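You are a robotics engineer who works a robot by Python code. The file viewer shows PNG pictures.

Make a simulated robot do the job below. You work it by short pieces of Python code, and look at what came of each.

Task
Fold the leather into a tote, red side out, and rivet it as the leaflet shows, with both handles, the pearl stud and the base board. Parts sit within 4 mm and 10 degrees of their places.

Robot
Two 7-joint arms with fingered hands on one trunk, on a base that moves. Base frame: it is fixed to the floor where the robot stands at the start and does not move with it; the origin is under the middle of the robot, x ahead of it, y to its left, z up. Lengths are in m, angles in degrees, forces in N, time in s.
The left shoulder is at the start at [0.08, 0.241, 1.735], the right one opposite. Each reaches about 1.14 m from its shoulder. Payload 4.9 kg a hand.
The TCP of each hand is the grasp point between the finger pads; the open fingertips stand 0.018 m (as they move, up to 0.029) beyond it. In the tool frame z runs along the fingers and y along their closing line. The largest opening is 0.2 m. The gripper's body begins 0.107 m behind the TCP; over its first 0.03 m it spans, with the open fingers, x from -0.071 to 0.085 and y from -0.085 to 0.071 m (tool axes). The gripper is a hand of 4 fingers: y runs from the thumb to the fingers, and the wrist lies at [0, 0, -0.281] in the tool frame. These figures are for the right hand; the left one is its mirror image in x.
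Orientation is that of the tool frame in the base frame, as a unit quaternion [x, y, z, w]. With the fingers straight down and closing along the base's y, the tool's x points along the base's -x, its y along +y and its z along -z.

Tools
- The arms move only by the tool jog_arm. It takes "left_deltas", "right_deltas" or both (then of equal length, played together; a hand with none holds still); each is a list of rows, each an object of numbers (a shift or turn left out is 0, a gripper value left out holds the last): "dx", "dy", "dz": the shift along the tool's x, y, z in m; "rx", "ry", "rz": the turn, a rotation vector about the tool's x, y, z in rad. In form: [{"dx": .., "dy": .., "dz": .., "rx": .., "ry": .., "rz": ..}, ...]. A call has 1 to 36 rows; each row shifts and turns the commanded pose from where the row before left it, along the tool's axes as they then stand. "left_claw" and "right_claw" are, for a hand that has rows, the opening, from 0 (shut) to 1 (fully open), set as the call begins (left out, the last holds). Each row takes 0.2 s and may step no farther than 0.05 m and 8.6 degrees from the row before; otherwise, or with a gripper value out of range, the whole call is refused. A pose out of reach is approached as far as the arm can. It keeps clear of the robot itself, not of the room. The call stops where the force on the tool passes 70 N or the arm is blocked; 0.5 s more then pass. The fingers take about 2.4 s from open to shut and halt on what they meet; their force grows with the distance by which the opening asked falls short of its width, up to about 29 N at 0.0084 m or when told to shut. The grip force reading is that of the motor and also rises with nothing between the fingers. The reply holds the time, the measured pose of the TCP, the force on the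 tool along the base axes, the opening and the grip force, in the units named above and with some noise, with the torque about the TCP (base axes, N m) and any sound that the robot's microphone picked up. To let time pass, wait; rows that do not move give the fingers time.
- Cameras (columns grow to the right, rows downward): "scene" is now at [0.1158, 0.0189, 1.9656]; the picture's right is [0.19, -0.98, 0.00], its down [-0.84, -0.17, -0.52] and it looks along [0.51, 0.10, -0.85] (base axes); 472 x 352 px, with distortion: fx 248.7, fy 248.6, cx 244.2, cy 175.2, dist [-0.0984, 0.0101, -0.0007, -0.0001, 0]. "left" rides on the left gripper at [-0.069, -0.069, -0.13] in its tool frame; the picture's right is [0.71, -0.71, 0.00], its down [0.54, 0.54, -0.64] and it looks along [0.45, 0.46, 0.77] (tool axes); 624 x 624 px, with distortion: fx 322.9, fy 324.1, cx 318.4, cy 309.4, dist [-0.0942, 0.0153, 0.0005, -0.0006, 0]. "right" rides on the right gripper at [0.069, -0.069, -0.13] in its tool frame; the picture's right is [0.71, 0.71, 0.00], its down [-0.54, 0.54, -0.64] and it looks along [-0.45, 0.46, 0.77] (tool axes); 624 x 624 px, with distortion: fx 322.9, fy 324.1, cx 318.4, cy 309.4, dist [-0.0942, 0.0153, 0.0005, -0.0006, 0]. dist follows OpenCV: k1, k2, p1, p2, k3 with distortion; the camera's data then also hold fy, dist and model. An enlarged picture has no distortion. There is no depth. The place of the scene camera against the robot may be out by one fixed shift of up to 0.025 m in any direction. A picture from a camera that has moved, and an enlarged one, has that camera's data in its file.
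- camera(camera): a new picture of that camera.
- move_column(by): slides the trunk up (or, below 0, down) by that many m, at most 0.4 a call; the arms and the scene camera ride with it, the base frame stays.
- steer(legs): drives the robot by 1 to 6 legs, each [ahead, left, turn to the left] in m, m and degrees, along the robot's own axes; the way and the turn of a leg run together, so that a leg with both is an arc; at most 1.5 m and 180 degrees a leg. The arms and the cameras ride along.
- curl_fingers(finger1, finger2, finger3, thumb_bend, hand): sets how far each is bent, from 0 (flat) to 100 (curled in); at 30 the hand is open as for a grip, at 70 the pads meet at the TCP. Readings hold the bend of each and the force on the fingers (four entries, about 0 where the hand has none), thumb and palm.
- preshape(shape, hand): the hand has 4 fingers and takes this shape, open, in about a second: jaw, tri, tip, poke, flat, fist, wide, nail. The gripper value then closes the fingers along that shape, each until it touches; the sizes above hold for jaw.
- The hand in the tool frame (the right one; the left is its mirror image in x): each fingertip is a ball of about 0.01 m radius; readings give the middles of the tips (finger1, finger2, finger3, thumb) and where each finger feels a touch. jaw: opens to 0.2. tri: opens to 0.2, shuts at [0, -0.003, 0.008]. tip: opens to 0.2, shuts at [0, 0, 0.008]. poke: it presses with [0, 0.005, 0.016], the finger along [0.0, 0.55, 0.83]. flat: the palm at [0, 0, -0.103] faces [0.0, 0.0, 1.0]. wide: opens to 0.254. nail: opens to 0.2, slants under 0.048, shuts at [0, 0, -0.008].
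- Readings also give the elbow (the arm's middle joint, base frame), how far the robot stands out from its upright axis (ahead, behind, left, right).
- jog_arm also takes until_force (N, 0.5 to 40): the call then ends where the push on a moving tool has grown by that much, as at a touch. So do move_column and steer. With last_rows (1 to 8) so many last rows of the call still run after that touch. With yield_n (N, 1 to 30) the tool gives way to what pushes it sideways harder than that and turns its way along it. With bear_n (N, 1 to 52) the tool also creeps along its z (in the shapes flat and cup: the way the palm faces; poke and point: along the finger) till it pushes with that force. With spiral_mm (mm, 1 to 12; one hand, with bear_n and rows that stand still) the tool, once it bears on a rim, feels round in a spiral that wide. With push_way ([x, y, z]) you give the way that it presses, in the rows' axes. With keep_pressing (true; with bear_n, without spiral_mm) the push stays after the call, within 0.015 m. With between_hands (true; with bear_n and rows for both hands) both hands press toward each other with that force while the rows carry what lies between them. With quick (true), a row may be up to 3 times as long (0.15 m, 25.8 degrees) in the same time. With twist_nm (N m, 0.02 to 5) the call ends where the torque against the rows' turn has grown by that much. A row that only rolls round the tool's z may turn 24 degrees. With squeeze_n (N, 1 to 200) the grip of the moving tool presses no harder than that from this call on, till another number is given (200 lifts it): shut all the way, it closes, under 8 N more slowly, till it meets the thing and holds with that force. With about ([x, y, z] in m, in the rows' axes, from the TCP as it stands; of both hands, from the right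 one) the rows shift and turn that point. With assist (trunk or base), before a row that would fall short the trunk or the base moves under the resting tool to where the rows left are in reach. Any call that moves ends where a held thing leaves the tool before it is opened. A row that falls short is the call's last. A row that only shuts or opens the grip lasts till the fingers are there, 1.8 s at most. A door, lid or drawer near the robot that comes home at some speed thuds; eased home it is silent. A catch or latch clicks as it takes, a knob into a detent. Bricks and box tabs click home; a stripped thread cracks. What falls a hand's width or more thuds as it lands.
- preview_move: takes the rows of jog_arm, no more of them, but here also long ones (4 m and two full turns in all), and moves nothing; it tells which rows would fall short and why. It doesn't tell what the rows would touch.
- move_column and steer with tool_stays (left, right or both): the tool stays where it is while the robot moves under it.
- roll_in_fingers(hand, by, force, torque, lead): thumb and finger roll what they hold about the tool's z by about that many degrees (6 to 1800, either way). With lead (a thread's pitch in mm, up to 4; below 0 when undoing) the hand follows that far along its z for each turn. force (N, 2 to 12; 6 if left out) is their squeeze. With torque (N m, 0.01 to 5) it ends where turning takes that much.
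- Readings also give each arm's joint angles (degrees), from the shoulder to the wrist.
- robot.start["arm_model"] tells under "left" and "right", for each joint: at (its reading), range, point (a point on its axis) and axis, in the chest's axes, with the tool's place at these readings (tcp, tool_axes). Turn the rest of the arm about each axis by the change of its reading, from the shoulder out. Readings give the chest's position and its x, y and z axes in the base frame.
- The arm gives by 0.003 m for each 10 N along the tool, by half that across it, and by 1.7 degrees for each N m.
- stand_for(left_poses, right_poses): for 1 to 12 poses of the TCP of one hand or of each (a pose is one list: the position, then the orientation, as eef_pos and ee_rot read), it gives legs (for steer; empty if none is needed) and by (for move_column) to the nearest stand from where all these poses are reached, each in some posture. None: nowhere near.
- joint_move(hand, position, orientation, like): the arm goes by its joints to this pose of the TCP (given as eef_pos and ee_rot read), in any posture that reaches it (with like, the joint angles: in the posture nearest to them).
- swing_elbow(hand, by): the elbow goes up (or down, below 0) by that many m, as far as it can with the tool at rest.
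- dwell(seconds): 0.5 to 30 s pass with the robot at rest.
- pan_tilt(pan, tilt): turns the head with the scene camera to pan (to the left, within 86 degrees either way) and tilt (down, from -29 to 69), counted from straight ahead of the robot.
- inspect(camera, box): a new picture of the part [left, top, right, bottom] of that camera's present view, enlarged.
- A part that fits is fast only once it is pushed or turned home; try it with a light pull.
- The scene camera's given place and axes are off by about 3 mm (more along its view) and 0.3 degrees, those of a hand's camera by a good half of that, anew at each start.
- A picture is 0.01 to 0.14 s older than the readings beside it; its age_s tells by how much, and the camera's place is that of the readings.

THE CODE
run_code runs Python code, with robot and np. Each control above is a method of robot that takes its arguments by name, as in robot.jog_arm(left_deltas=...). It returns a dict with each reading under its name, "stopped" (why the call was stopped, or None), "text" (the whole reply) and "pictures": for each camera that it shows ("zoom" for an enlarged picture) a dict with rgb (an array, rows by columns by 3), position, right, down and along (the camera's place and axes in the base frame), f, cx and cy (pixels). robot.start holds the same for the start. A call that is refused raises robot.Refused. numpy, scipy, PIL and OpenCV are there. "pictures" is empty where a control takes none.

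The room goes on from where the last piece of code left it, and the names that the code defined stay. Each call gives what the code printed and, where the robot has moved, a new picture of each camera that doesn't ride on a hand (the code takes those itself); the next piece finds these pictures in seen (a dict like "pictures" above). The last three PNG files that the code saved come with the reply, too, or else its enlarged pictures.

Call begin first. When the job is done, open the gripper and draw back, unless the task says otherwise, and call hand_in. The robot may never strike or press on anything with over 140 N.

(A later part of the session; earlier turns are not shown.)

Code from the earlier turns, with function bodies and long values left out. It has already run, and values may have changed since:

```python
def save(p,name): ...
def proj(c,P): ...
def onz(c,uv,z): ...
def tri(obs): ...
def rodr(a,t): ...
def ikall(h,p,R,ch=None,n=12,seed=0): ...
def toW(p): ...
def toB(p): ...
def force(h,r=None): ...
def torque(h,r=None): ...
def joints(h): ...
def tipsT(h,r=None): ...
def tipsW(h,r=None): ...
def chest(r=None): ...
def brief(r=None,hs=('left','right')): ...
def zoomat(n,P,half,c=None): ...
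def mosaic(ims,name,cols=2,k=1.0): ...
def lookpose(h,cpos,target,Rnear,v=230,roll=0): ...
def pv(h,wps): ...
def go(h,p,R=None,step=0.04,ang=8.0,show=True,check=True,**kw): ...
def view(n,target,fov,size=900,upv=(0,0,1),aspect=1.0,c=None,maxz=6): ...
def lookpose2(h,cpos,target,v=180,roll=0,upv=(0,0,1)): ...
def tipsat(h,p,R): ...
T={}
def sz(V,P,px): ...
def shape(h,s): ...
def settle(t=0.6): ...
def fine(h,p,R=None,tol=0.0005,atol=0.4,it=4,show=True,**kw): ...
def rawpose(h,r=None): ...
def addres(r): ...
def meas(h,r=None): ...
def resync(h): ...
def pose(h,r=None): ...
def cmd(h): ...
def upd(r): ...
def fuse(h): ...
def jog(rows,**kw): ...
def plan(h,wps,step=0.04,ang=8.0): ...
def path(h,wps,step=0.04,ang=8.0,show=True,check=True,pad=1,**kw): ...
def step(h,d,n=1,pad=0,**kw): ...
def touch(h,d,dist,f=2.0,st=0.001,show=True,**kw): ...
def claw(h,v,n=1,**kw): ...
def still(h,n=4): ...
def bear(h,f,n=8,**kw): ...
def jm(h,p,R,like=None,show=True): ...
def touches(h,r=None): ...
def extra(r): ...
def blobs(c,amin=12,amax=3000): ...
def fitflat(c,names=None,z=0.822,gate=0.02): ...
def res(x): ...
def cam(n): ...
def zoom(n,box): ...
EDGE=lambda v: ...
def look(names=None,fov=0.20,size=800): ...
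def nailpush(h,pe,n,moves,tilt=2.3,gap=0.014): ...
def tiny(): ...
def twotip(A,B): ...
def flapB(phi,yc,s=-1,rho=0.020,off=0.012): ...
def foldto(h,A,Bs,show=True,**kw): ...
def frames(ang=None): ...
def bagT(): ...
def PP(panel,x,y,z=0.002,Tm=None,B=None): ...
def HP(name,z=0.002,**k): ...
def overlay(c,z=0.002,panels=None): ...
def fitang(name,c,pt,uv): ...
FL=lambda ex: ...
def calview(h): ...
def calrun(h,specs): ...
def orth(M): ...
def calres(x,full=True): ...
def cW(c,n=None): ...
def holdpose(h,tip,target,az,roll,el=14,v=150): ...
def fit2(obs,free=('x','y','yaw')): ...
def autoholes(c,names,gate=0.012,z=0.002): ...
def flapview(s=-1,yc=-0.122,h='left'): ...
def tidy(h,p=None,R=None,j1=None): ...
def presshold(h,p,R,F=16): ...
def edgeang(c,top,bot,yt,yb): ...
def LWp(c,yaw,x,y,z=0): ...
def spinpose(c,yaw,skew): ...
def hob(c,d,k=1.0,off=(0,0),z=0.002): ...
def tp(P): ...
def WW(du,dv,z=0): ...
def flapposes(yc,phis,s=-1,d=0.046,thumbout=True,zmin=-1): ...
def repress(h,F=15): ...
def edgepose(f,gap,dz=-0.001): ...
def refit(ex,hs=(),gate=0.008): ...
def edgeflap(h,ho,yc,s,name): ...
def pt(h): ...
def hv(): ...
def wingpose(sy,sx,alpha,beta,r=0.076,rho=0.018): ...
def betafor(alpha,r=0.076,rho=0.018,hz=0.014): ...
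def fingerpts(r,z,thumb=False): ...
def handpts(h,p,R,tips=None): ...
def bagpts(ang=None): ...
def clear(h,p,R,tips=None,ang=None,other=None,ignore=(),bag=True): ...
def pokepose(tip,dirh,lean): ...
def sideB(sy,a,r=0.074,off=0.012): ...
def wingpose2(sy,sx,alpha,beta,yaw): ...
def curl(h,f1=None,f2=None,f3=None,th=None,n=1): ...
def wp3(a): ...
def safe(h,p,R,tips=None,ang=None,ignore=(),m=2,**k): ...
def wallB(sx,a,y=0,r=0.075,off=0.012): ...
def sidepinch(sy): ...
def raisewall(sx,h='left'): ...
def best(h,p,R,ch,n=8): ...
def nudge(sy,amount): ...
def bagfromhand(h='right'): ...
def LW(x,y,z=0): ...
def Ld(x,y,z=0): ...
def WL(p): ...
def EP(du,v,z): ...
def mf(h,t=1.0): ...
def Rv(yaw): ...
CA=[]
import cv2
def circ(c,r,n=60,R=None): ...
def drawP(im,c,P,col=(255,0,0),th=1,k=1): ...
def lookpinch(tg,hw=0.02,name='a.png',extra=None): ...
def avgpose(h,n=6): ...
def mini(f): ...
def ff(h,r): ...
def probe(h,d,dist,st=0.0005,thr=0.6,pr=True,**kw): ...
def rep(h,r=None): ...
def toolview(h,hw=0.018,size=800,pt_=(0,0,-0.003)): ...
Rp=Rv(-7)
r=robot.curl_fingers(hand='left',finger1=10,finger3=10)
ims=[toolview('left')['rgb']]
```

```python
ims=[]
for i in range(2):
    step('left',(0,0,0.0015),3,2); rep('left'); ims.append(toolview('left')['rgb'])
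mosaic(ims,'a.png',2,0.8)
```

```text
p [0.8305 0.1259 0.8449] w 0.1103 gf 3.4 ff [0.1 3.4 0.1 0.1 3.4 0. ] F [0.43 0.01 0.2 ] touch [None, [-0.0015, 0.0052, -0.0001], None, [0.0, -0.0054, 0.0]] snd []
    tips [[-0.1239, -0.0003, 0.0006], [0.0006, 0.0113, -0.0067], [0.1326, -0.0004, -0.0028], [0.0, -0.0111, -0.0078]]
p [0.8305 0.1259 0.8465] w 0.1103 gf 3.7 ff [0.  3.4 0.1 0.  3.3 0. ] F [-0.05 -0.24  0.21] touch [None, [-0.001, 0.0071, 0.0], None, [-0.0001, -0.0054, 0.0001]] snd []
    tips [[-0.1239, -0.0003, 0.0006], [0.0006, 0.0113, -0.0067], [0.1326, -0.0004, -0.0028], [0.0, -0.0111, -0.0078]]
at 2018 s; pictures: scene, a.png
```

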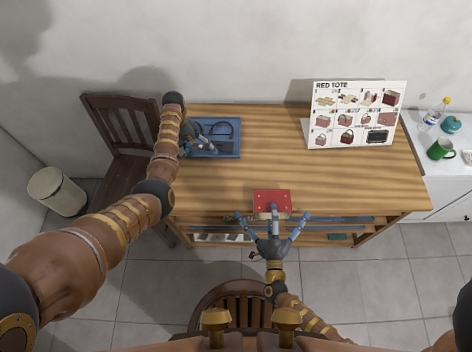

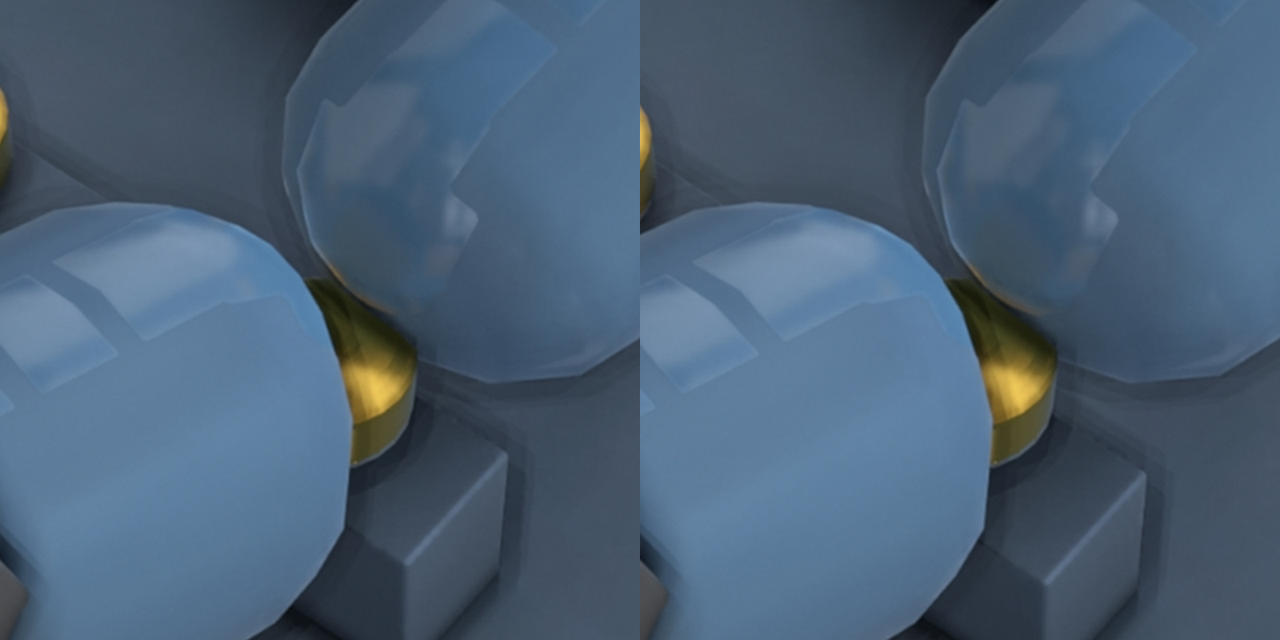

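```python
ims=[]
for i in range(4):
    r=robot.curl_fingers(hand='left',finger1=0,finger3=0); upd(r); print(r['left_bend'],ff('left',r))
rep('left'); ims.append(toolview('left')['rgb'])
settle(8); rep('left'); ims.append(toolview('left')['rgb'])
mosaic(ims,'a.png',2,0.8)
```

```text
[15.0, 74.0, 14.0, 64.0] [0.  3.4 0.  0.1 3.3 0. ]
[11.0, 74.0, 12.0, 64.0] [0.  3.4 0.1 0.  3.3 0.1]
[1.0, 74.0, 10.0, 64.0] [0.1 3.4 0.  0.1 3.4 0. ]
[1.0, 74.0, 10.0, 64.0] [0.  3.4 0.  0.  3.4 0.1]
p [0.8305 0.1259 0.8465] w 0.1257 gf 4.0 ff [0.  3.4 0.1 0.  3.2 0. ] F [-0.02 -0.22  0.17] touch [None, [-0.001, 0.0062, 0.0001], None, [0.0006, -0.0058, 0.0001]] snd []
    tips [[-0.139, -0.0002, -0.0102], [0.0006, 0.0113, -0.0067], [0.1392, 0.0001, -0.009], [0.0, -0.0111, -0.0078]]
p [0.8305 0.1259 0.8465] w 0.1257 gf 3.4 ff [0.  3.5 0.  0.1 3.2 0. ] F [ 0.02  0.01 -0.48] touch [None, [-0.0008, 0.0065, 0.0], None, [-0.0001, -0.0054, -0.0002]] snd []
    tips [[-0.139, -0.0002, -0.0102], [0.0006, 0.0113, -0.0067], [0.1392, 0.0001, -0.009], [0.0, -0.0111, -0.0078]]
at 2031 s; pictures: scene, a.png
```

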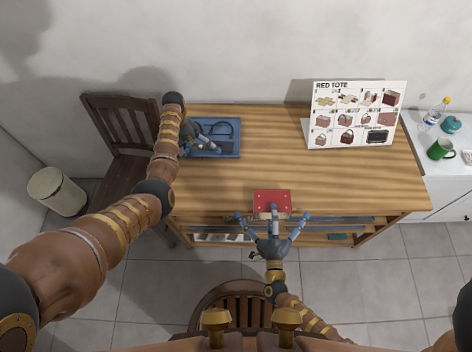

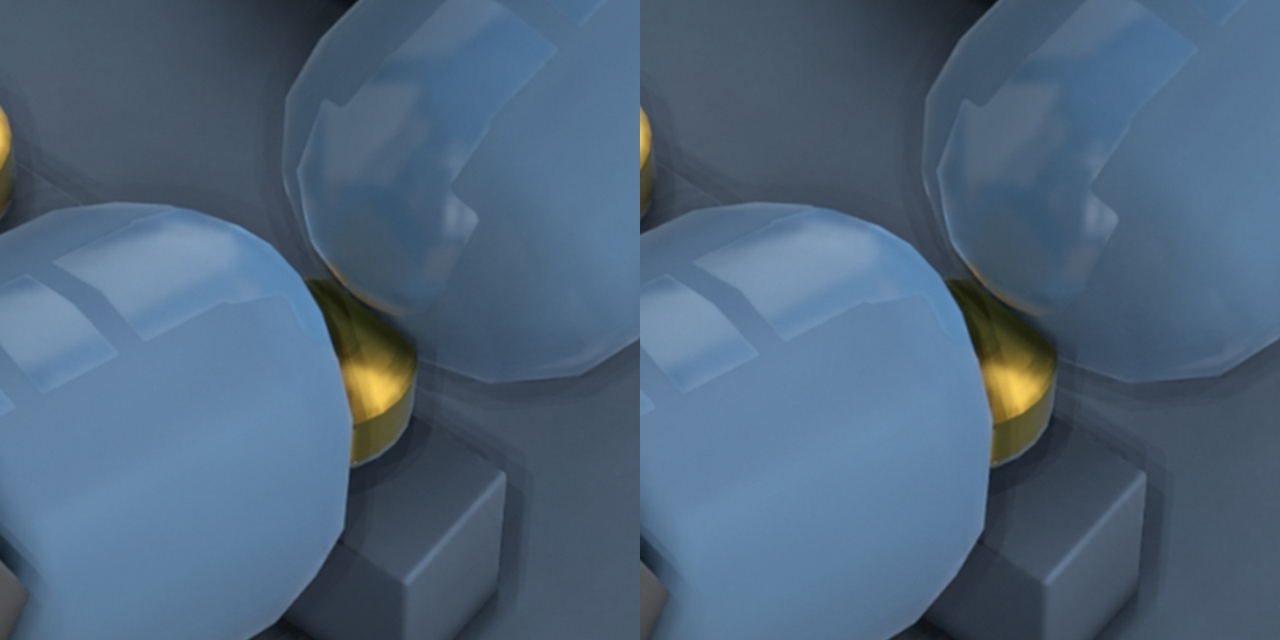

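```python
ims=[]
step('left',(0,0,0.008),8,2); rep('left'); ims.append(toolview('left',0.016,800,(0,0,0.002))['rgb'])
step('left',(0,0,0.016),8,2); rep('left'); VT=toolview('left',0.016,800,(0,0,0.002)); ims.append(VT['rgb'])
mosaic(ims,'a.png',2,1)
```

```text
p [0.8305 0.1259 0.8544] w 0.1257 gf 3.2 ff [0.  3.3 0.1 0.  3.3 0. ] F [ 0.05  0.06 -0.36] touch [None, [-0.0005, 0.0057, -0.0002], None, [0.0006, -0.0048, -0.0001]] snd []
    tips [[-0.139, -0.0002, -0.0102], [0.0006, 0.0113, -0.0067], [0.1392, 0.0001, -0.009], [0.0, -0.0111, -0.0078]]
p [0.8305 0.1257 0.8703] w 0.1257 gf 3.2 ff [0.  3.3 0.1 0.  3.3 0. ] F [ 0.45 -0.38  0.05] touch [None, [-0.0006, 0.0051, 0.001], None, [-0.0003, -0.0047, 0.0]] snd []
    tips [[-0.139, -0.0002, -0.0102], [0.0006, 0.0113, -0.0067], [0.1392, 0.0001, -0.009], [0.0, -0.0111, -0.0078]]
at 2036 s; pictures: scene, a.png
```

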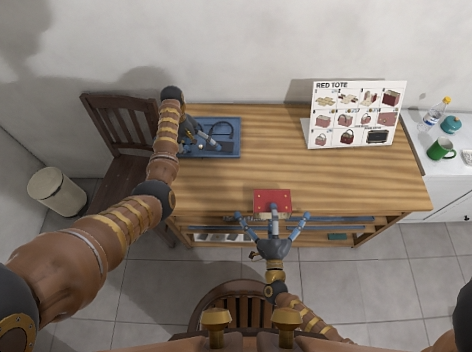

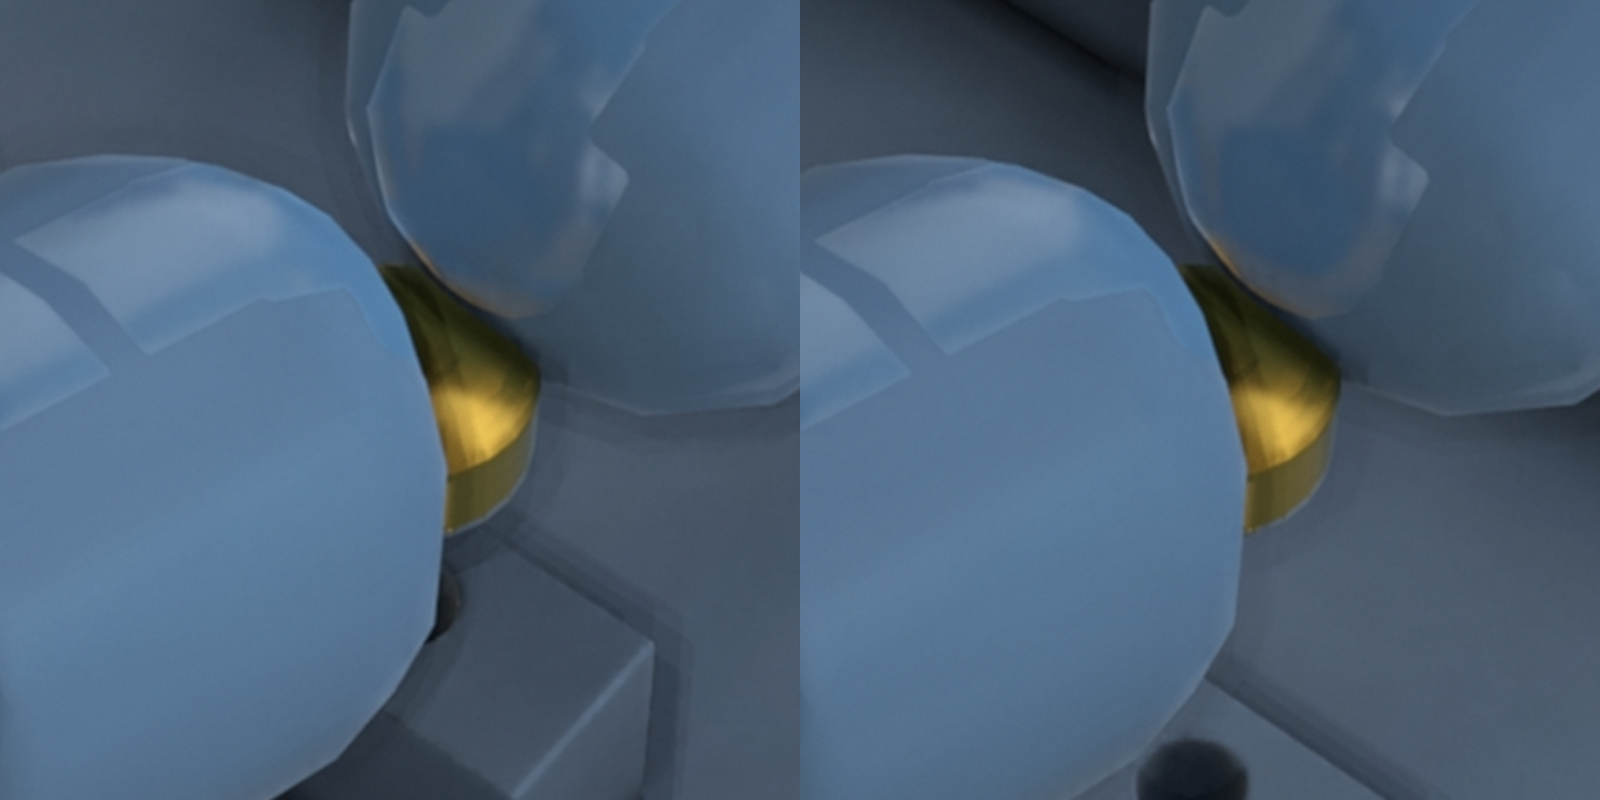

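```python
PICK={'s3':(cmd('left'),VT)}
print('bar hole seen at', onz(VT,(392,785),0.8397))
go('left',(0.8305,0.1257,0.925),Rp,step=0.015,show=False)
go('left',(0.60,-0.145,0.925),Rp,step=0.02); settle(0.6); rep('left')
p,R=pose('left'); tg=p+R.apply((0,0,0.003))
VR=view('right',tg,0.016,800); VT2=toolview('left',0.016,800,(0,0,0.002))
mosaic([VR['rgb'],VT2['rgb']],'a.png',2,1)
```

```text
bar hole seen at [0.8296 0.1256 0.8397]
t=2041.7 stopped=None
 left: p=[ 0.5983 -0.1458  0.9256] z=[-0.002  0.003 -1.   ] y=[ 0.993 -0.121 -0.003] F=[-1.1  0.2 -0.1] w=0.1257 gf=2.8 ff=[0.0, 3.1, 0.0, 0.0, 3.1, 0.0] j=[-30, 10, 1, 99, 0, -109, 21]
 left_touch: [-, [-0.0011, 0.0058, 0.0012], -, [0.0003, -0.0052, 0.0009]] | right_touch: [-, [-0.0006, 0.035, 0.0094], -, [0.0002, -0.0375, 0.0078]]
p [ 0.5983 -0.1458  0.9256] w 0.1257 gf 2.9 ff [0.1 3.2 0.  0.2 3.1 0. ] F [-0.03  0.11  0.14] touch [None, [-0.0014, 0.006, 0.0013], None, [0.0003, -0.0053, 0.0006]] snd []
    tips [[-0.139, -0.0002, -0.0102], [0.0006, 0.0113, -0.0067], [0.1392, 0.0001, -0.009], [0.0, -0.0111, -0.0078]]
at 2043 s; pictures: scene, a.png
```

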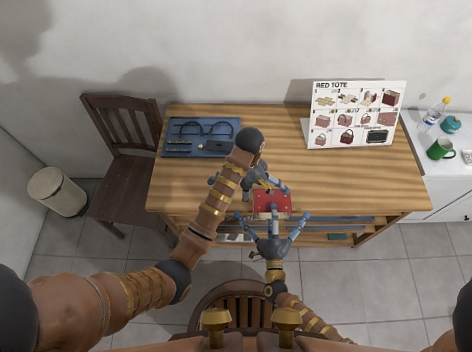

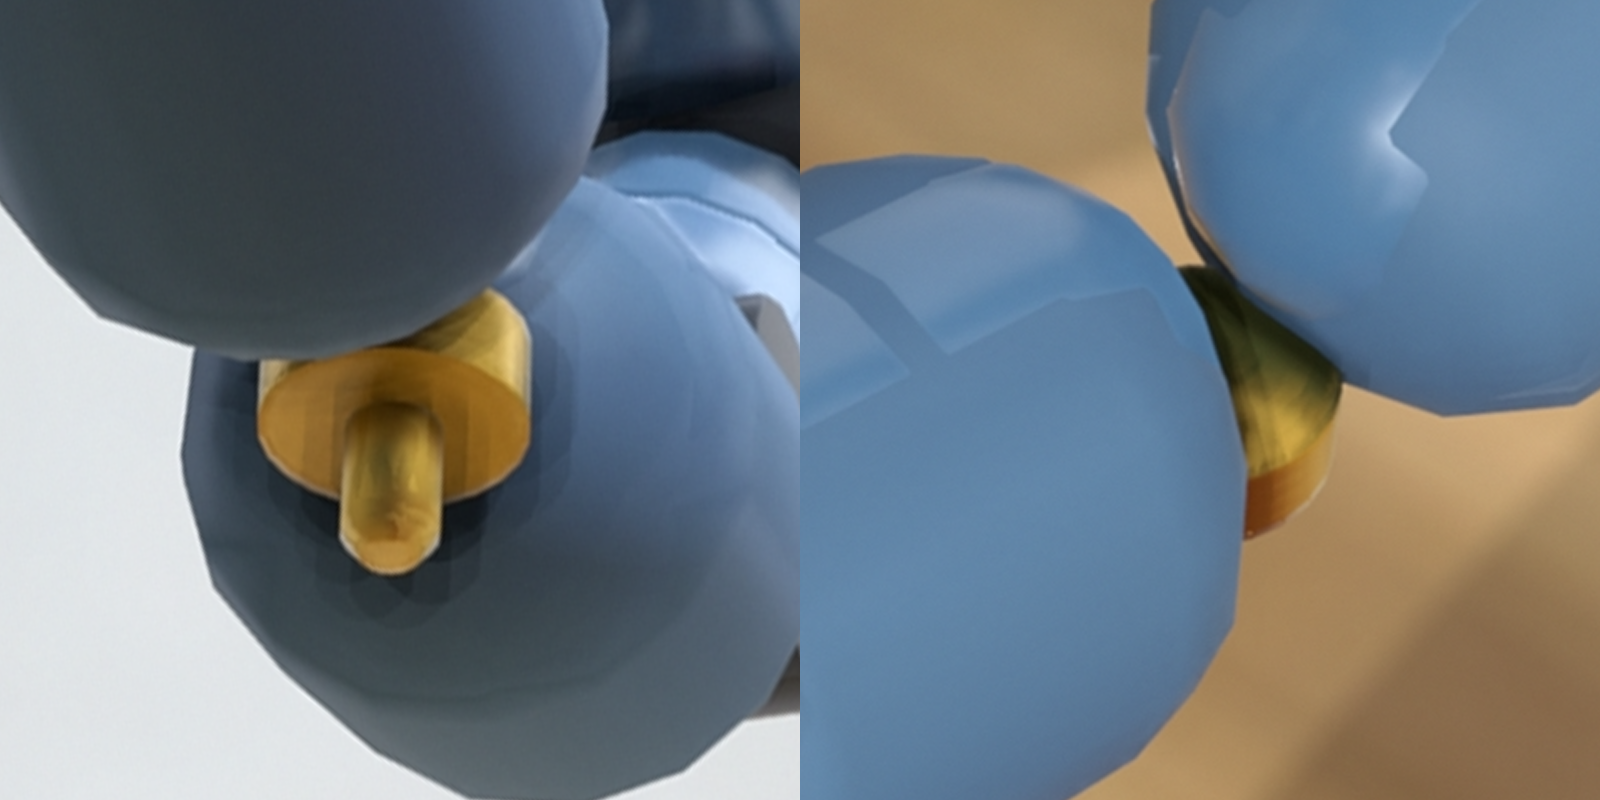

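```python
def eyelet(n,guess,hw=0.008,size=320,upv=(1,0,0)):
    v=view(n,guess,hw,size,upv=upv); im=v['rgb'].astype(float)
    im=cv2.GaussianBlur(im,(0,0),1.0)
    R_,G_,B_=im[...,0],im[...,1],im[...,2]
    red=(G_<0.55*R_)&(R_>40)&(B_>0.55*G_)
    m=(~red).astype(np.uint8); m=cv2.morphologyEx(m,cv2.MORPH_OPEN,np.ones((3,3)))
    cs,_=cv2.findContours(m,cv2.RETR_EXTERNAL,cv2.CHAIN_APPROX_NONE)
    bestc=None
    for c in cs:
        if len(c)<60: continue
        e=cv2.fitEllipse(c); d=max(e[1])*2*hw/size
        ar=cv2.contourArea(c)/(np.pi*e[1][0]*e[1][1]/4)
        if 0.006<d<0.009 and 0.97<ar<1.03 and c[:,0].min()>0 and c[:,0].max()<size-1: bestc=e
    out=v['rgb'].copy()
    if bestc is not None: cv2.ellipse(out,bestc,(0,255,0),1)
    return v,(None if bestc is None else np.array(bestc[0])),bestc,out
# holes from the overhead pictures taken before
print(onz(CA[1],(227,272),0.8939),onz(CA[5],(251,272),0.8938), tri([(CA[1],(227,272)),(CA[4],(245,258))]))
hL=HP('B_lowL',0)
go('left',(hL[0],hL[1],0.925),Rp,step=0.01,show=False); settle(0.5)
obs={}; ims=[]
for nme in ['B_lowL','B_lowR','B_topL','B_topR']:
    v,uv,e,out=eyelet('left',HP(nme,0)); ims.append(out)
    if uv is not None: obs[nme]=(v,uv); print(nme,onz(v,uv,0.8939),e[1])
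VT3=toolview('left',0.016,640,(0,0,0.002))
mosaic(ims,'a.png',4,1); save(VT3,'b.png'); rep('left')
```

```text
[ 0.5828 -0.187   0.8939] [ 0.5842 -0.2898  0.8938] (array([ 0.583, -0.187,  0.893]), [array([ 0. , -6.9]), array([-0.1,  6.9])])
B_lowL [ 0.582  -0.1887  0.8939] (132.60455322265625, 150.51449584960938)
B_lowR [ 0.5839 -0.2902  0.8939] (134.21641540527344, 150.9014892578125)
B_topL [ 0.5342 -0.1898  0.8939] (139.9472198486328, 148.9737548828125)
B_topR [ 0.5361 -0.2909  0.8939] (142.16632080078125, 149.60733032226562)
p [ 0.5836 -0.1875  0.925 ] w 0.1257 gf 3.6 ff [0.  3.1 0.1 0.  3.1 0. ] F [ 0.09 -0.38 -0.41] touch [None, [-0.0006, 0.0051, 0.0005], None, [-0.0001, -0.0054, 0.0015]] snd []
    tips [[-0.139, -0.0002, -0.0102], [0.0006, 0.0113, -0.0067], [0.1392, 0.0001, -0.009], [0.0, -0.0111, -0.0078]]
at 2046 s; pictures: scene, a.png, b.png
```

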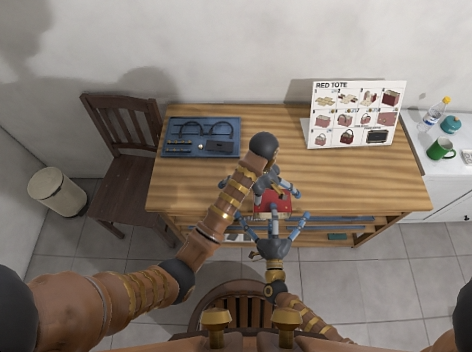

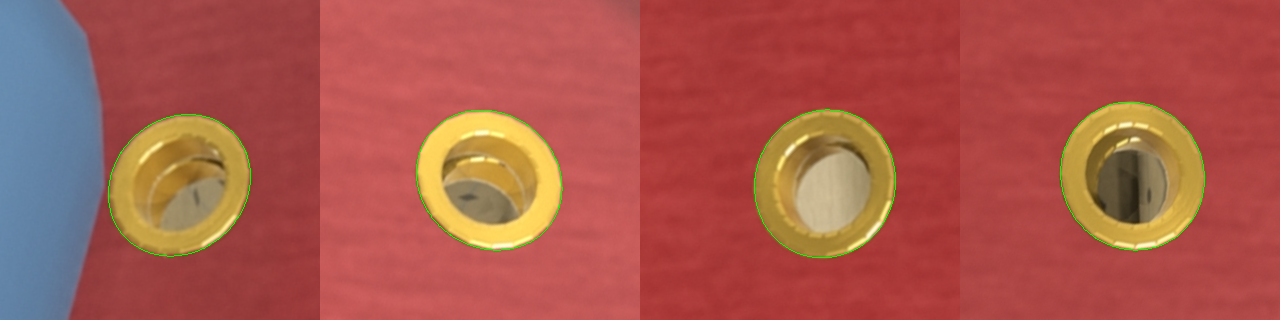

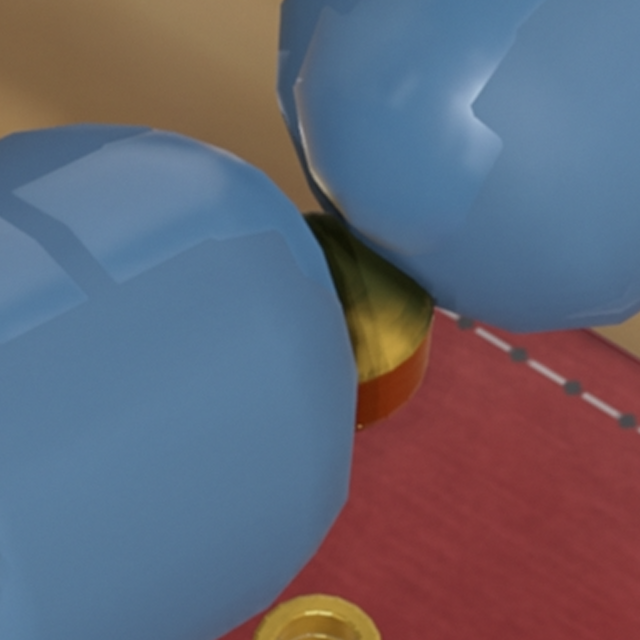

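```python
go('left',(0.5824,-0.1885,0.9075),Rp,step=0.004,show=False)
def inview(nme,hw=0.014,size=640): return view('right',HP(nme,0.002)-[0,0,0.003],hw,size)
ims=[toolview('left',0.016,500,(0,0,0.004))['rgb']]
r=probe('left',(0,0,-1),0.0065,st=0.0005,thr=0.7)
ims.append(toolview('left',0.016,500,(0,0,0.004))['rgb']); ims.append(inview('B_lowL',0.014,500)['rgb'])
mosaic(ims,'a.png',3,1)
```

```text
[ 0.5828 -0.1879  0.9068] F [ 0.49 -0.21  0.05] ff [0.1 3.1 0.1 0.1 3.1 0. ] [None, [-0.0015, 0.005, 0.0011], None, [0.0, -0.0055, 0.0001]]
[ 0.5829 -0.1877  0.9063] F [ 0.18  0.62 -0.28] ff [0.  3.1 0.  0.  3.2 0.1] [None, [-0.001, 0.0062, 0.0009], None, [0.0004, -0.0053, 0.0011]]
[ 0.583  -0.1877  0.9059] F [ 0.24 -0.21 -0.43] ff [0.1 3.1 0.  0.  3.1 0.1] [None, [-0.0015, 0.0068, 0.0006], None, [0.0011, -0.0051, 0.0019]]
[ 0.583  -0.1875  0.9054] F [ 0.22 -0.05  0.02] ff [0.1 3.1 0.1 0.1 3.1 0.1] [None, [-0.0004, 0.0057, 0.0009], None, [0.0003, -0.0053, 0.0013]]
[ 0.5831 -0.1876  0.905 ] F [ 0.3   0.05 -0.12] ff [0.  3.1 0.1 0.  3.  0.1] [None, [-0.0005, 0.0061, 0.0017], None, [-0.0001, -0.0044, 0.0013]]
[ 0.5833 -0.1875  0.9045] F [ 0.17  0.15 -0.02] ff [0.  3.1 0.  0.  3.  0. ] [None, [-0.0008, 0.0063, 0.0014], None, [-0.0002, -0.004, 0.0018]]
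[ 0.5834 -0.1875  0.9039] F [ 0.18  0.09 -0.15] ff [0.  3.1 0.  0.  3.1 0. ] [None, [-0.0012, 0.0066, 0.0007], None, [0.0009, -0.0044, 0.0006]]
[ 0.5835 -0.1875  0.9033] F [-0.13 -0.27 -0.29] ff [0.  3.1 0.  0.  3.1 0. ] [None, [-0.0009, 0.0062, 0.0016], None, [0.0001, -0.0053, 0.0009]]
[ 0.5836 -0.1874  0.9028] F [ 0.11  0.19 -0.25] ff [0.1 3.1 0.  0.  3.2 0.1] [None, [-0.0004, 0.0061, 0.0008], None, [-0.0003, -0.0046, 0.0014]]
[ 0.5837 -0.1873  0.9023] F [ 0.51  0.11 -0.31] ff [0.  3.  0.  0.1 3.2 0. ] [None, [-0.0006, 0.0062, 0.0012], None, [-0.0003, -0.0047, 0.0012]]
[ 0.5836 -0.1874  0.9019] F [ 0.34 -0.01 -0.02] ff [0.  3.  0.  0.  3.1 0. ] [None, [-0.0012, 0.0058, 0.0021], None, [-0.0006, -0.0044, 0.0014]]
[ 0.5836 -0.1874  0.9014] F [ 0.49 -0.05 -0.35] ff [0.  3.  0.  0.1 3.2 0. ] [None, [-0.0006, 0.0059, 0.0003], None, [0.0006, -0.0054, 0.0011]]
[ 0.5836 -0.1873  0.9009] F [ 0.08 -0.27 -0.27] ff [0.  3.1 0.  0.  3.2 0. ] [None, [-0.0019, 0.0065, 0.0014], None, [0.0002, -0.0051, 0.0013]]
at 2060 s; pictures: scene, a.png
```

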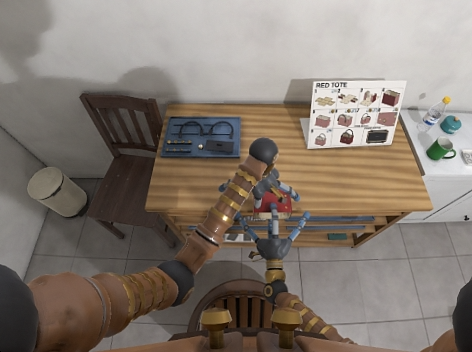

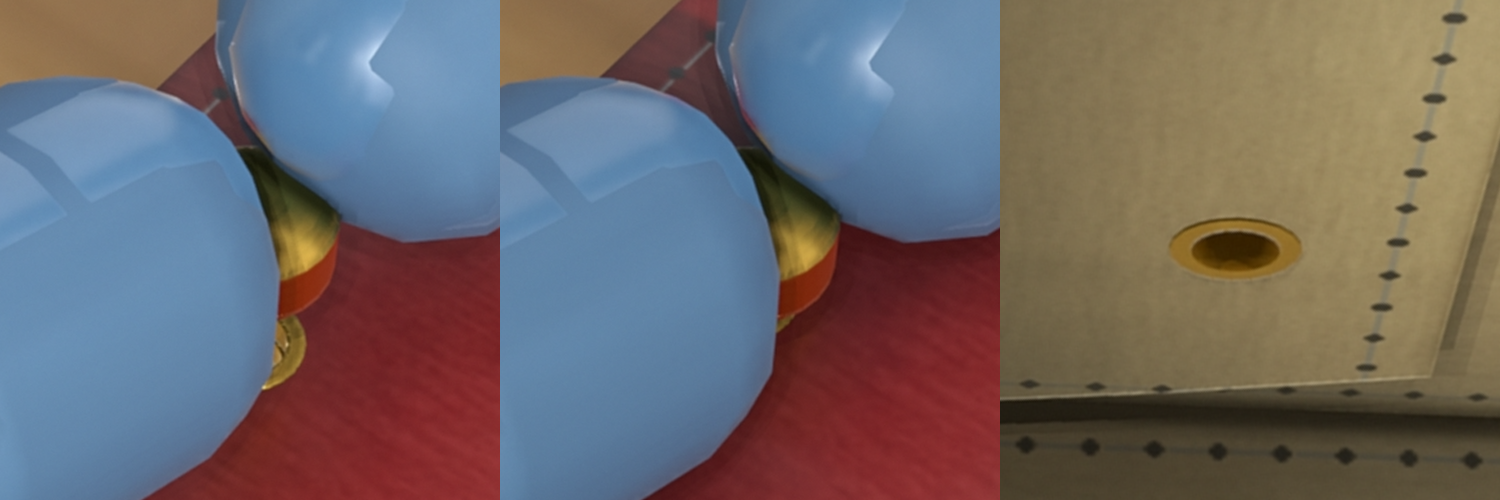

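```python
r=probe('left',(0,0,-1),0.0025,st=0.0005,thr=0.7)
ims=[toolview('left',0.016,500,(0,0,0.004))['rgb'],inview('B_lowL',0.014,500)['rgb']]
if r is None:
    r=probe('left',(0,0,-1),0.003,st=0.0005,thr=0.7)
    ims+=[toolview('left',0.016,500,(0,0,0.004))['rgb'],inview('B_lowL',0.014,500)['rgb']]
mosaic(ims,'a.png',2,1)
print(r['text'] if r else None)
```

```text
[ 0.5836 -0.1874  0.9004] F [ 0.27 -0.15  0.1 ] ff [0.  3.1 0.  0.1 3.1 0. ] [None, [-0.0005, 0.0061, 0.0016], None, [0.0003, -0.0047, 0.0009]]
[ 0.5836 -0.1874  0.8999] F [ 0.22 -0.09 -0.01] ff [0.  3.1 0.  0.1 3.1 0. ] [None, [-0.0012, 0.0053, 0.0007], None, [0.0001, -0.0042, 0.0012]]
[ 0.5835 -0.1874  0.8994] F [-0.11  0.1   0.12] ff [0.  3.1 0.  0.2 3.1 0. ] [None, [-0.0008, 0.0061, 0.0011], None, [-0.0005, -0.0045, 0.0009]]
[ 0.5835 -0.1875  0.8989] F [0.26 0.4  0.61] ff [0.1 3.2 0.1 0.1 3.2 0. ] [None, [-0.0009, 0.0065, 0.0011], None, [0.0006, -0.0049, 0.0007]]
[ 0.5834 -0.1875  0.8984] F [0.21 0.44 0.18] ff [0.  3.2 0.  0.  3.1 0. ] [None, [-0.0015, 0.0064, 0.0012], None, [-0.0003, -0.0052, 0.0012]]
[ 0.5834 -0.1875  0.8979] F [-0.31 -0.28  0.09] ff [0.1 3.1 0.  0.  3.1 0.1] [None, [-0.0013, 0.0061, 0.0009], None, [-0.0007, -0.0059, 0.0008]]
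[ 0.5835 -0.1875  0.8973] F [-0.18 -0.27 -0.03] ff [0.  3.3 0.  0.1 3.2 0. ] [None, [-0.0009, 0.0057, 0.001], None, [-0.0005, -0.0053, 0.0017]]
[ 0.5835 -0.1875  0.8969] F [-0.12 -0.11  2.24] ff [0.  4.3 0.  0.1 4.1 0. ] [None, [-0.0006, 0.0061, 0.0007], None, [0.0001, -0.0044, 0.0005]]
t: 2067.9
left_eef_pos: [0.6106, 0.0565, 0.8962]
left_ee_rot: [0.601, 0.799, 0.0, 0.002]
left_ft_force: [0.0, 0.5, 2.1]
left_mean force: [-0.05, 0.23, 2.14]
left_ft_torque: [0.0, 0.0, 0.02]
left_gripper_width: 0.1257
left_gripper_force: 3.3
left_shape: fingers
left_bend: [1.0, 74.0, 10.0, 64.0]
left_finger forces: [0.0, 4.3, 0.0, 0.1, 4.1, 0.0]
left_fingertips: [[-0.139, -0.0002, -0.0102], [0.0002, 0.0116, -0.0072], [0.1392, 0.0001, -0.009], [0.0, -0.0111, -0.0078]]
left_touch: [-, [-0.0006, 0.0061, 0.0007], -, [0.0001, -0.0044, 0.0005]]
left_joint angles: [-32.8, 10.1, -1.4, 94.9, 0.3, -104.6, 26.4]
left_elbow: [0.2046, 0.1301, 1.111]
right_eef_pos: [0.5797, -0.0143, 0.8577]
right_ee_rot: [0.386, 0.591, 0.593, 0.386]
right_ft_force: [-0.2, 0.2, 1.0]
right_mean force: [-0.17, 0.46, 1.39]
right_ft_torque: [-0.03, -0.03, 0.01]
right_gripper_width: 0.0681
right_gripper_force: 3.5
right_shape: tip
right_bend: [15.0, 56.0, 15.0, 56.0]
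right_finger forces: [0.0, 3.6, 0.0, 0.1, 2.5, 0.0]
right_fingertips: [[0.1316, -0.0002, -0.0017], [0.0002, 0.0434, 0.009], [-0.1315, -0.0005, -0.0034], [0.001, -0.0461, 0.0081]]
right_touch: [-, [0.0003, 0.0353, 0.0084], -, [0.0, -0.0383, 0.0082]]
right_joint angles: [-31.6, -25.6, -8.0, 81.0, -126.9, -51.8, 136.0]
right_elbow: [0.1888, -0.4187, 1.1227]
left joints allow a turn about the tool's z of: [200.0, -150.0]
trunk travel left (down, up): [-0.563, 0.277]
robot x, y, heading: [0.1084, -0.1051, 23.9]
stands out: [0.602, 0.3, 0.348, 0.406]
chest position: [0.1151, -0.1056, 1.5452]
chest axes: [[0.9137, 0.4063, -0.0016], [-0.4063, 0.9138, 0.0006], [0.0017, 0.0001, 1.0]]
head pan, tilt: [0.1, 60.0]
at 2068 s; pictures: scene, a.png
```

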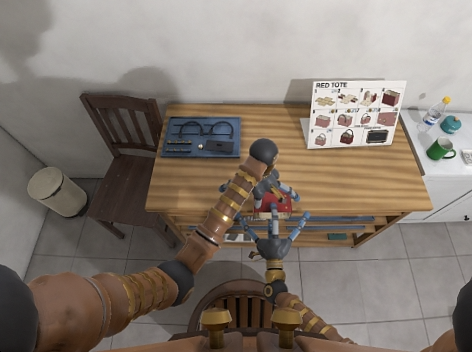

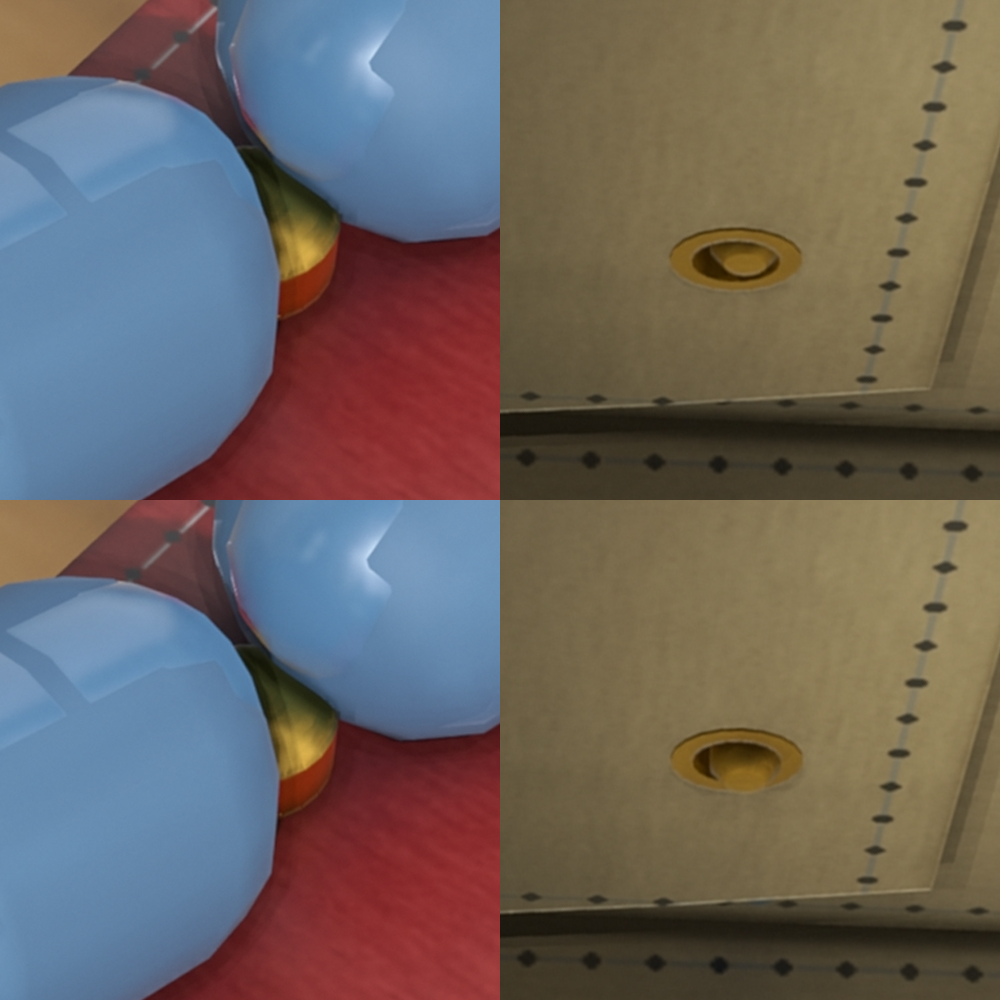

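```python
def sounds(r):
    std=('t:','left_','right_','left joints','right joints','trunk travel','robot x','stands out','chest','head pan')
    return [l for l in r['text'].split('\n') if l.strip() and not l.startswith(std)]
for i in range(8):
    r=step('left',(0,0,-0.0005),1,3); F=toW(r['left_mean force'])
    print(np.round(cmd('left')[0],4),np.round(F,1),ff('left',r),r['left_touch'],ff('right',r),sounds(r))
    if sounds(r) or F[2]>10: break
ims=[toolview('left',0.016,500,(0,0,0.004))['rgb'],inview('B_lowL',0.014,500)['rgb']]
mosaic(ims,'a.png',2,1)
```

```text
[ 0.5836 -0.1875  0.8964] [0.3 0.7 1.9] [0.1 4.3 0.1 0.  3.9 0. ] [None, [-0.0016, 0.0061, 0.0009], None, [-0.0002, -0.004, 0.0003]] [0.  3.6 0.  0.  2.5 0. ] []
[ 0.5836 -0.1875  0.8959] [-0.8  0.8  3.8] [0.  5.2 0.1 0.  6.3 0. ] [None, [-0.0012, 0.0062, 0.0008], None, [0.0003, -0.0055, 0.0006]] [0.1 3.6 0.  0.  2.6 0. ] ['heard: snap']
at 2070 s; pictures: scene, a.png
```

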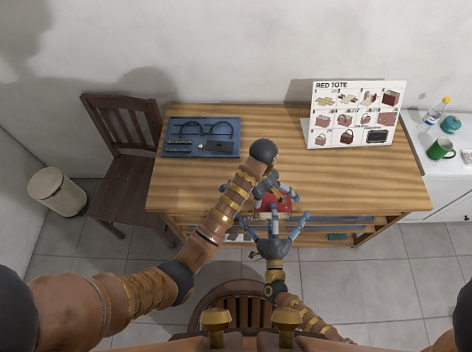

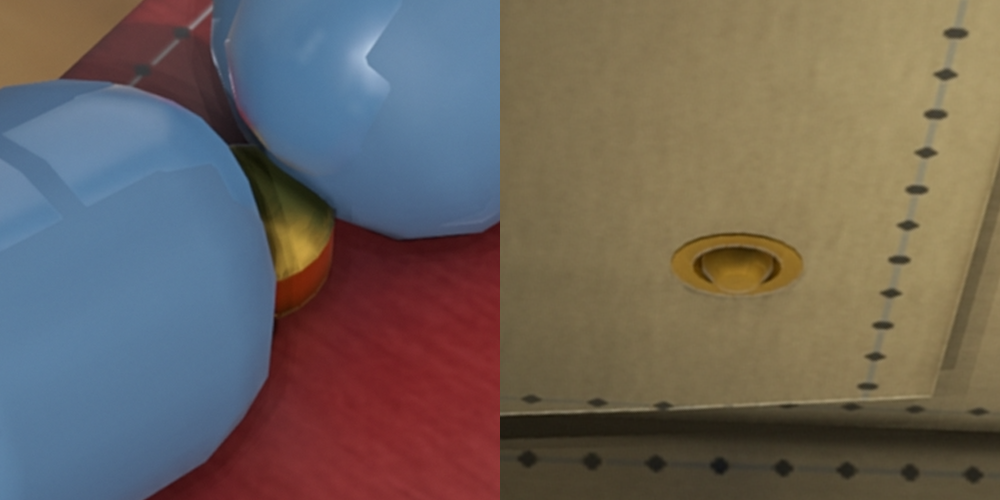

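```python
for i in range(5):
    r=step('left',(0,0,0.0006),1,3); F=toW(r['left_mean force'])
    print(np.round(cmd('left')[0],4),np.round(F,1),ff('left',r),sounds(r))
    if F[2]<-1.0: break
ims=[inview('B_lowL',0.014,500)['rgb']]
claw('left',0.09,3); rep('left')
step('left',(0,0,0.03),6,1)
ims+=[view('left',HP('B_lowL',0),0.014,500)['rgb'],inview('B_lowL',0.014,500)['rgb']]
mosaic(ims,'a.png',3,1); rep('left'); rep('right')
```

```text
[ 0.5836 -0.1875  0.8965] [-1.1  0.7  3.8] [0.  4.9 0.  0.  6.3 0. ] []
[ 0.5836 -0.1875  0.8971] [-0.3  2.1  2.8] [0.  4.8 0.  0.1 5.1 0.1] []
[ 0.5836 -0.1875  0.8977] [ 0.2  1.6 -0. ] [0.  3.7 0.  0.  3.5 0. ] []
[ 0.5836 -0.1875  0.8982] [ 0.3  0.4 -0.4] [0.  3.7 0.  0.  3.2 0.1] []
[ 0.5837 -0.1874  0.8987] [ 0.3  0.2 -0.2] [0.  3.8 0.  0.  3.3 0. ] []
p [ 0.5837 -0.1874  0.8987] w 0.0169 gf 0.1 ff [0.1 0.  0.  0.  0.1 0.1] F [-0.2   0.17 -0.24] touch None snd []
    tips [[-0.1455, -0.0004, -0.0125], [-0.0004, 0.0183, -0.0074], [0.1445, 0.0002, -0.0114], [0.0001, -0.0178, -0.0084]]
p [ 0.5837 -0.1873  0.9287] w 0.0169 gf 0.0 ff [0.1 0.  0.1 0.  0.1 0. ] F [-0.02  0.13  0.16] touch None snd []
    tips [[-0.146, 0.0001, -0.0149], [-0.0004, 0.0183, -0.0074], [0.1445, 0.0002, -0.0114], [0.0001, -0.0178, -0.0084]]
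p [ 0.5282 -0.2395  0.8579] w 0.0684 gf 3.0 ff [0.  3.9 0.1 0.1 2.7 0. ] F [0.23 0.22 1.13] touch [None, [0.0005, 0.0343, 0.009], None, [-0.0008, -0.0374, 0.0079]] snd []
    tips [[0.1316, -0.0002, -0.0017], [0.0002, 0.0434, 0.009], [-0.1315, -0.0005, -0.0034], [0.001, -0.0461, 0.0081]]
at 2080 s; pictures: scene, a.png
```

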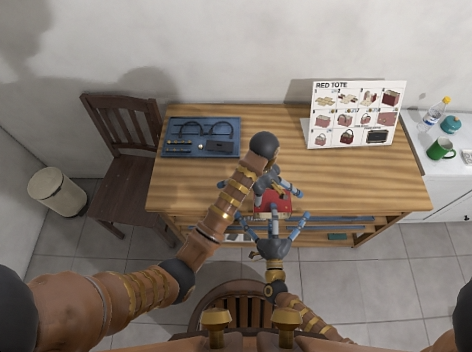

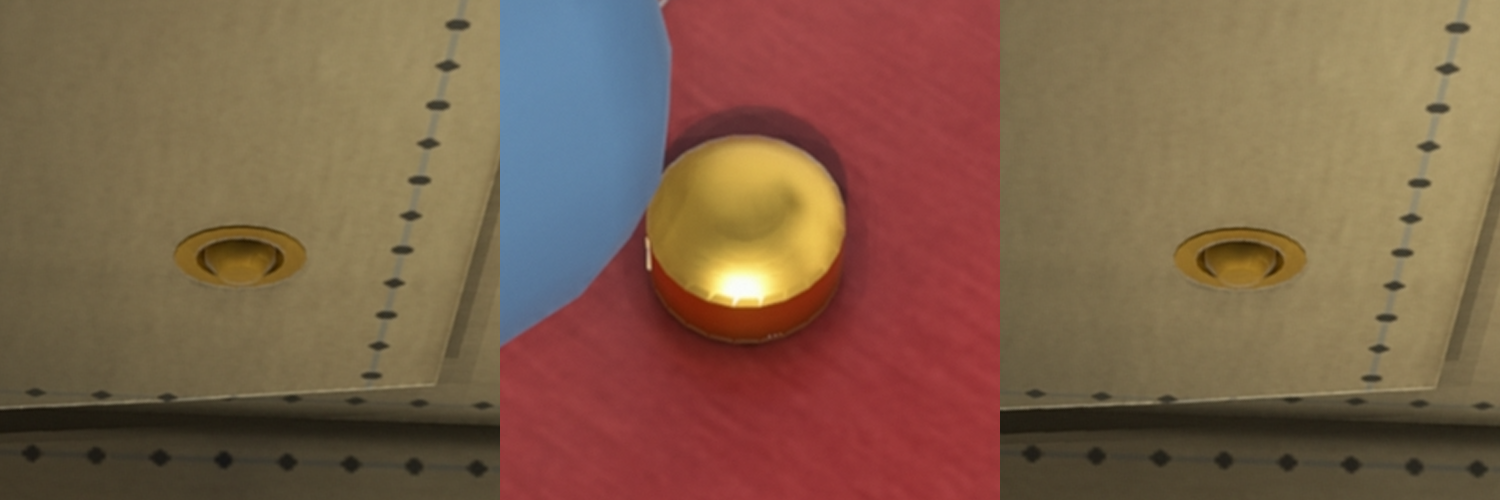

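```python
def goldmask(im):
    im=cv2.GaussianBlur(im.astype(np.float32),(0,0),1.0)
    return (im[...,0]>im[...,2]*1.15+3)&(im[...,1]>im[...,2]*1.05+2)
def headfit(n,guess,r=0.0055,hh=0.0037,hw=0.013,size=400):
    v=view(n,np.array(guess)-[0,0,hh/2],hw,size,upv=(0,0,1)); m=goldmask(v['rgb']).astype(np.uint8)
    m=cv2.morphologyEx(m,cv2.MORPH_OPEN,np.ones((3,3)))
    cs,_=cv2.findContours(m,cv2.RETR_EXTERNAL,cv2.CHAIN_APPROX_NONE); c=max(cs,key=cv2.contourArea); hull=cv2.convexHull(c)
    M=cv2.moments(hull); cen=np.array([M['m10'],M['m01']])/M['m00']
    p=np.array(guess,float)
    for it in range(3):
        q=proj(v,np.r_[circ(p,r),circ(p-[0,0,hh],r)]).astype(np.float32); h2=cv2.convexHull(q); M2=cv2.moments(h2); c2=np.array([M2['m10'],M2['m01']])/M2['m00']
        p=p+onz(v,cen,p[2]-hh/2)-onz(v,c2,p[2]-hh/2)
    out=v['rgb'].copy(); drawP(out,v,circ(p,r)); drawP(out,v,circ(p-[0,0,hh],r),(0,255,0))
    return p,M['m00']/M2['m00'],out,v
Rp=Rv(-22); nm='s2'
go('left',(0.70,0.0,0.93),Rp,show=False)
go('left',(T[nm][0],T[nm][1],0.90),Rp,show=False)
go('left',(T[nm][0],T[nm][1],0.875),Rp,step=0.005,show=False); settle(0.5)
p,ar,out,v=headfit('left',T[nm]); print(p,ar,cmd('left')[0])
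vb=view('left',(0.8306,0.1261,0.8397),0.013,400); 
mosaic([out,vb['rgb']],'a.png',2,1.5); rep('left')
```

```text
[0.8302 0.1577 0.844 ] 0.9538536517498098 [0.8307 0.1582 0.8749]
p [0.8307 0.1582 0.8749] w 0.0169 gf 0.0 ff [0.  0.  0.1 0.  0.  0.1] F [ 0.05 -0.12 -0.01] touch None snd []
    tips [[-0.146, 0.0001, -0.0149], [-0.0004, 0.0183, -0.0074], [0.1445, 0.0002, -0.0114], [0.0001, -0.0178, -0.0084]]
at 2087 s; pictures: scene, a.png
```

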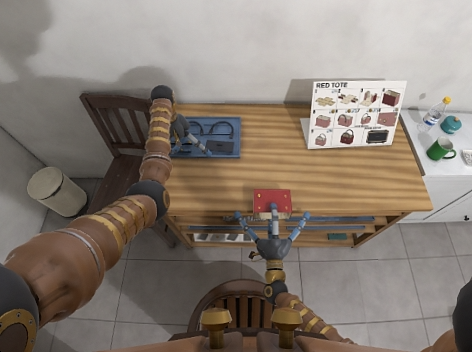

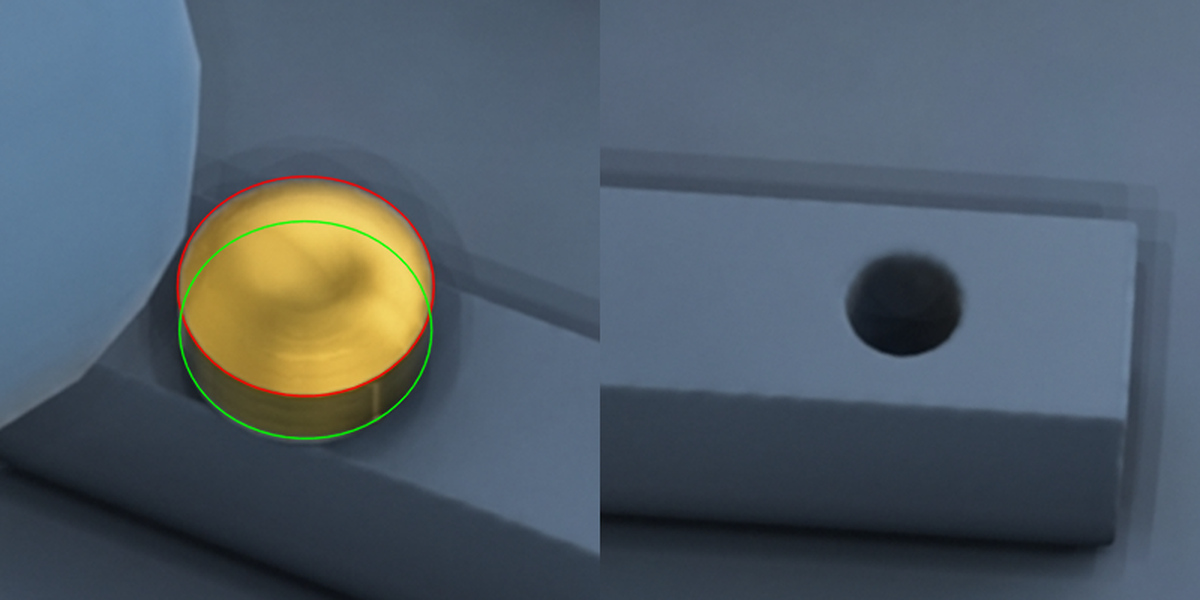

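```python
def sideflat(h='left',n=4):
    for i in range(n):
        r=robot.curl_fingers(hand=h,finger1=0,finger3=0); upd(r)
        b=r[h+'_bend']
        if max(b[0],b[2])<=10: break
    print('bend',b,ff(h,r)); return r
p0=cmd('left')[0]
step('left',np.array([p[0],p[1],0.852])-p0,5); step('left',(0,0,0.8425-0.852),5,1); rep('left')
claw('left',0.0,3,squeeze_n=5); rep('left')
ims=[toolview('left',0.016,500,(0,0,0.002))['rgb']]
step('left',(0,0,0.004),5,2); rep('left')
ims.append(toolview('left',0.016,500,(0,0,0.002))['rgb'])
sideflat(); rep('left')
ims.append(toolview('left',0.016,500,(0,0,0.002))['rgb'])
mosaic(ims,'a.png',3,1)
```

```text
p [0.8304 0.1578 0.8422] w 0.0169 gf 0.1 ff [0.  0.1 0.  0.1 0.1 0. ] F [ 0.42 -0.22 -0.08] touch None snd []
    tips [[-0.146, 0.0001, -0.0149], [-0.0004, 0.0183, -0.0074], [0.1445, 0.0002, -0.0114], [0.0001, -0.0178, -0.0084]]
p [0.8304 0.1578 0.8422] w 0.0044 gf 5.0 ff [0.1 4.4 0.  0.  4.3 0. ] F [ 0.22 -0.3   1.52] touch [None, [-0.0003, 0.005, 0.0005], None, [-0.0003, -0.0047, 0.0001]] snd []
    tips [[-0.1212, -0.0001, 0.0039], [0.0, 0.0128, -0.0086], [0.1206, 0.0008, 0.0031], [0.0004, -0.0121, -0.0087]]
p [0.8303 0.1578 0.8459] w 0.0043 gf 5.4 ff [0.  3.8 0.  0.  3.6 0.1] F [ 0.05 -0.25 -0.4 ] touch [None, [-0.0002, 0.0048, 0.0002], None, [0.0006, -0.0055, 0.0001]] snd []
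    tips [[-0.1212, -0.0001, 0.0039], [0.0, 0.0128, -0.0086], [0.1206, 0.0008, 0.0031], [0.0004, -0.0121, -0.0087]]
bend [10.0, 74.0, 5.0, 64.0] [0.  4.4 0.  0.  4.3 0. ]
p [0.8303 0.1578 0.8459] w 0.1248 gf 4.0 ff [0.1 4.4 0.  0.  4.2 0. ] F [-0.03 -0.28 -0.25] touch [None, [0.0016, 0.0057, 0.0004], None, [-0.0002, -0.005, 0.0011]] snd []
    tips [[-0.1383, 0.0003, -0.0088], [0.0, 0.0128, -0.0086], [0.1401, -0.0001, -0.0101], [0.0004, -0.0121, -0.0087]]
at 2099 s; pictures: scene, a.png
```

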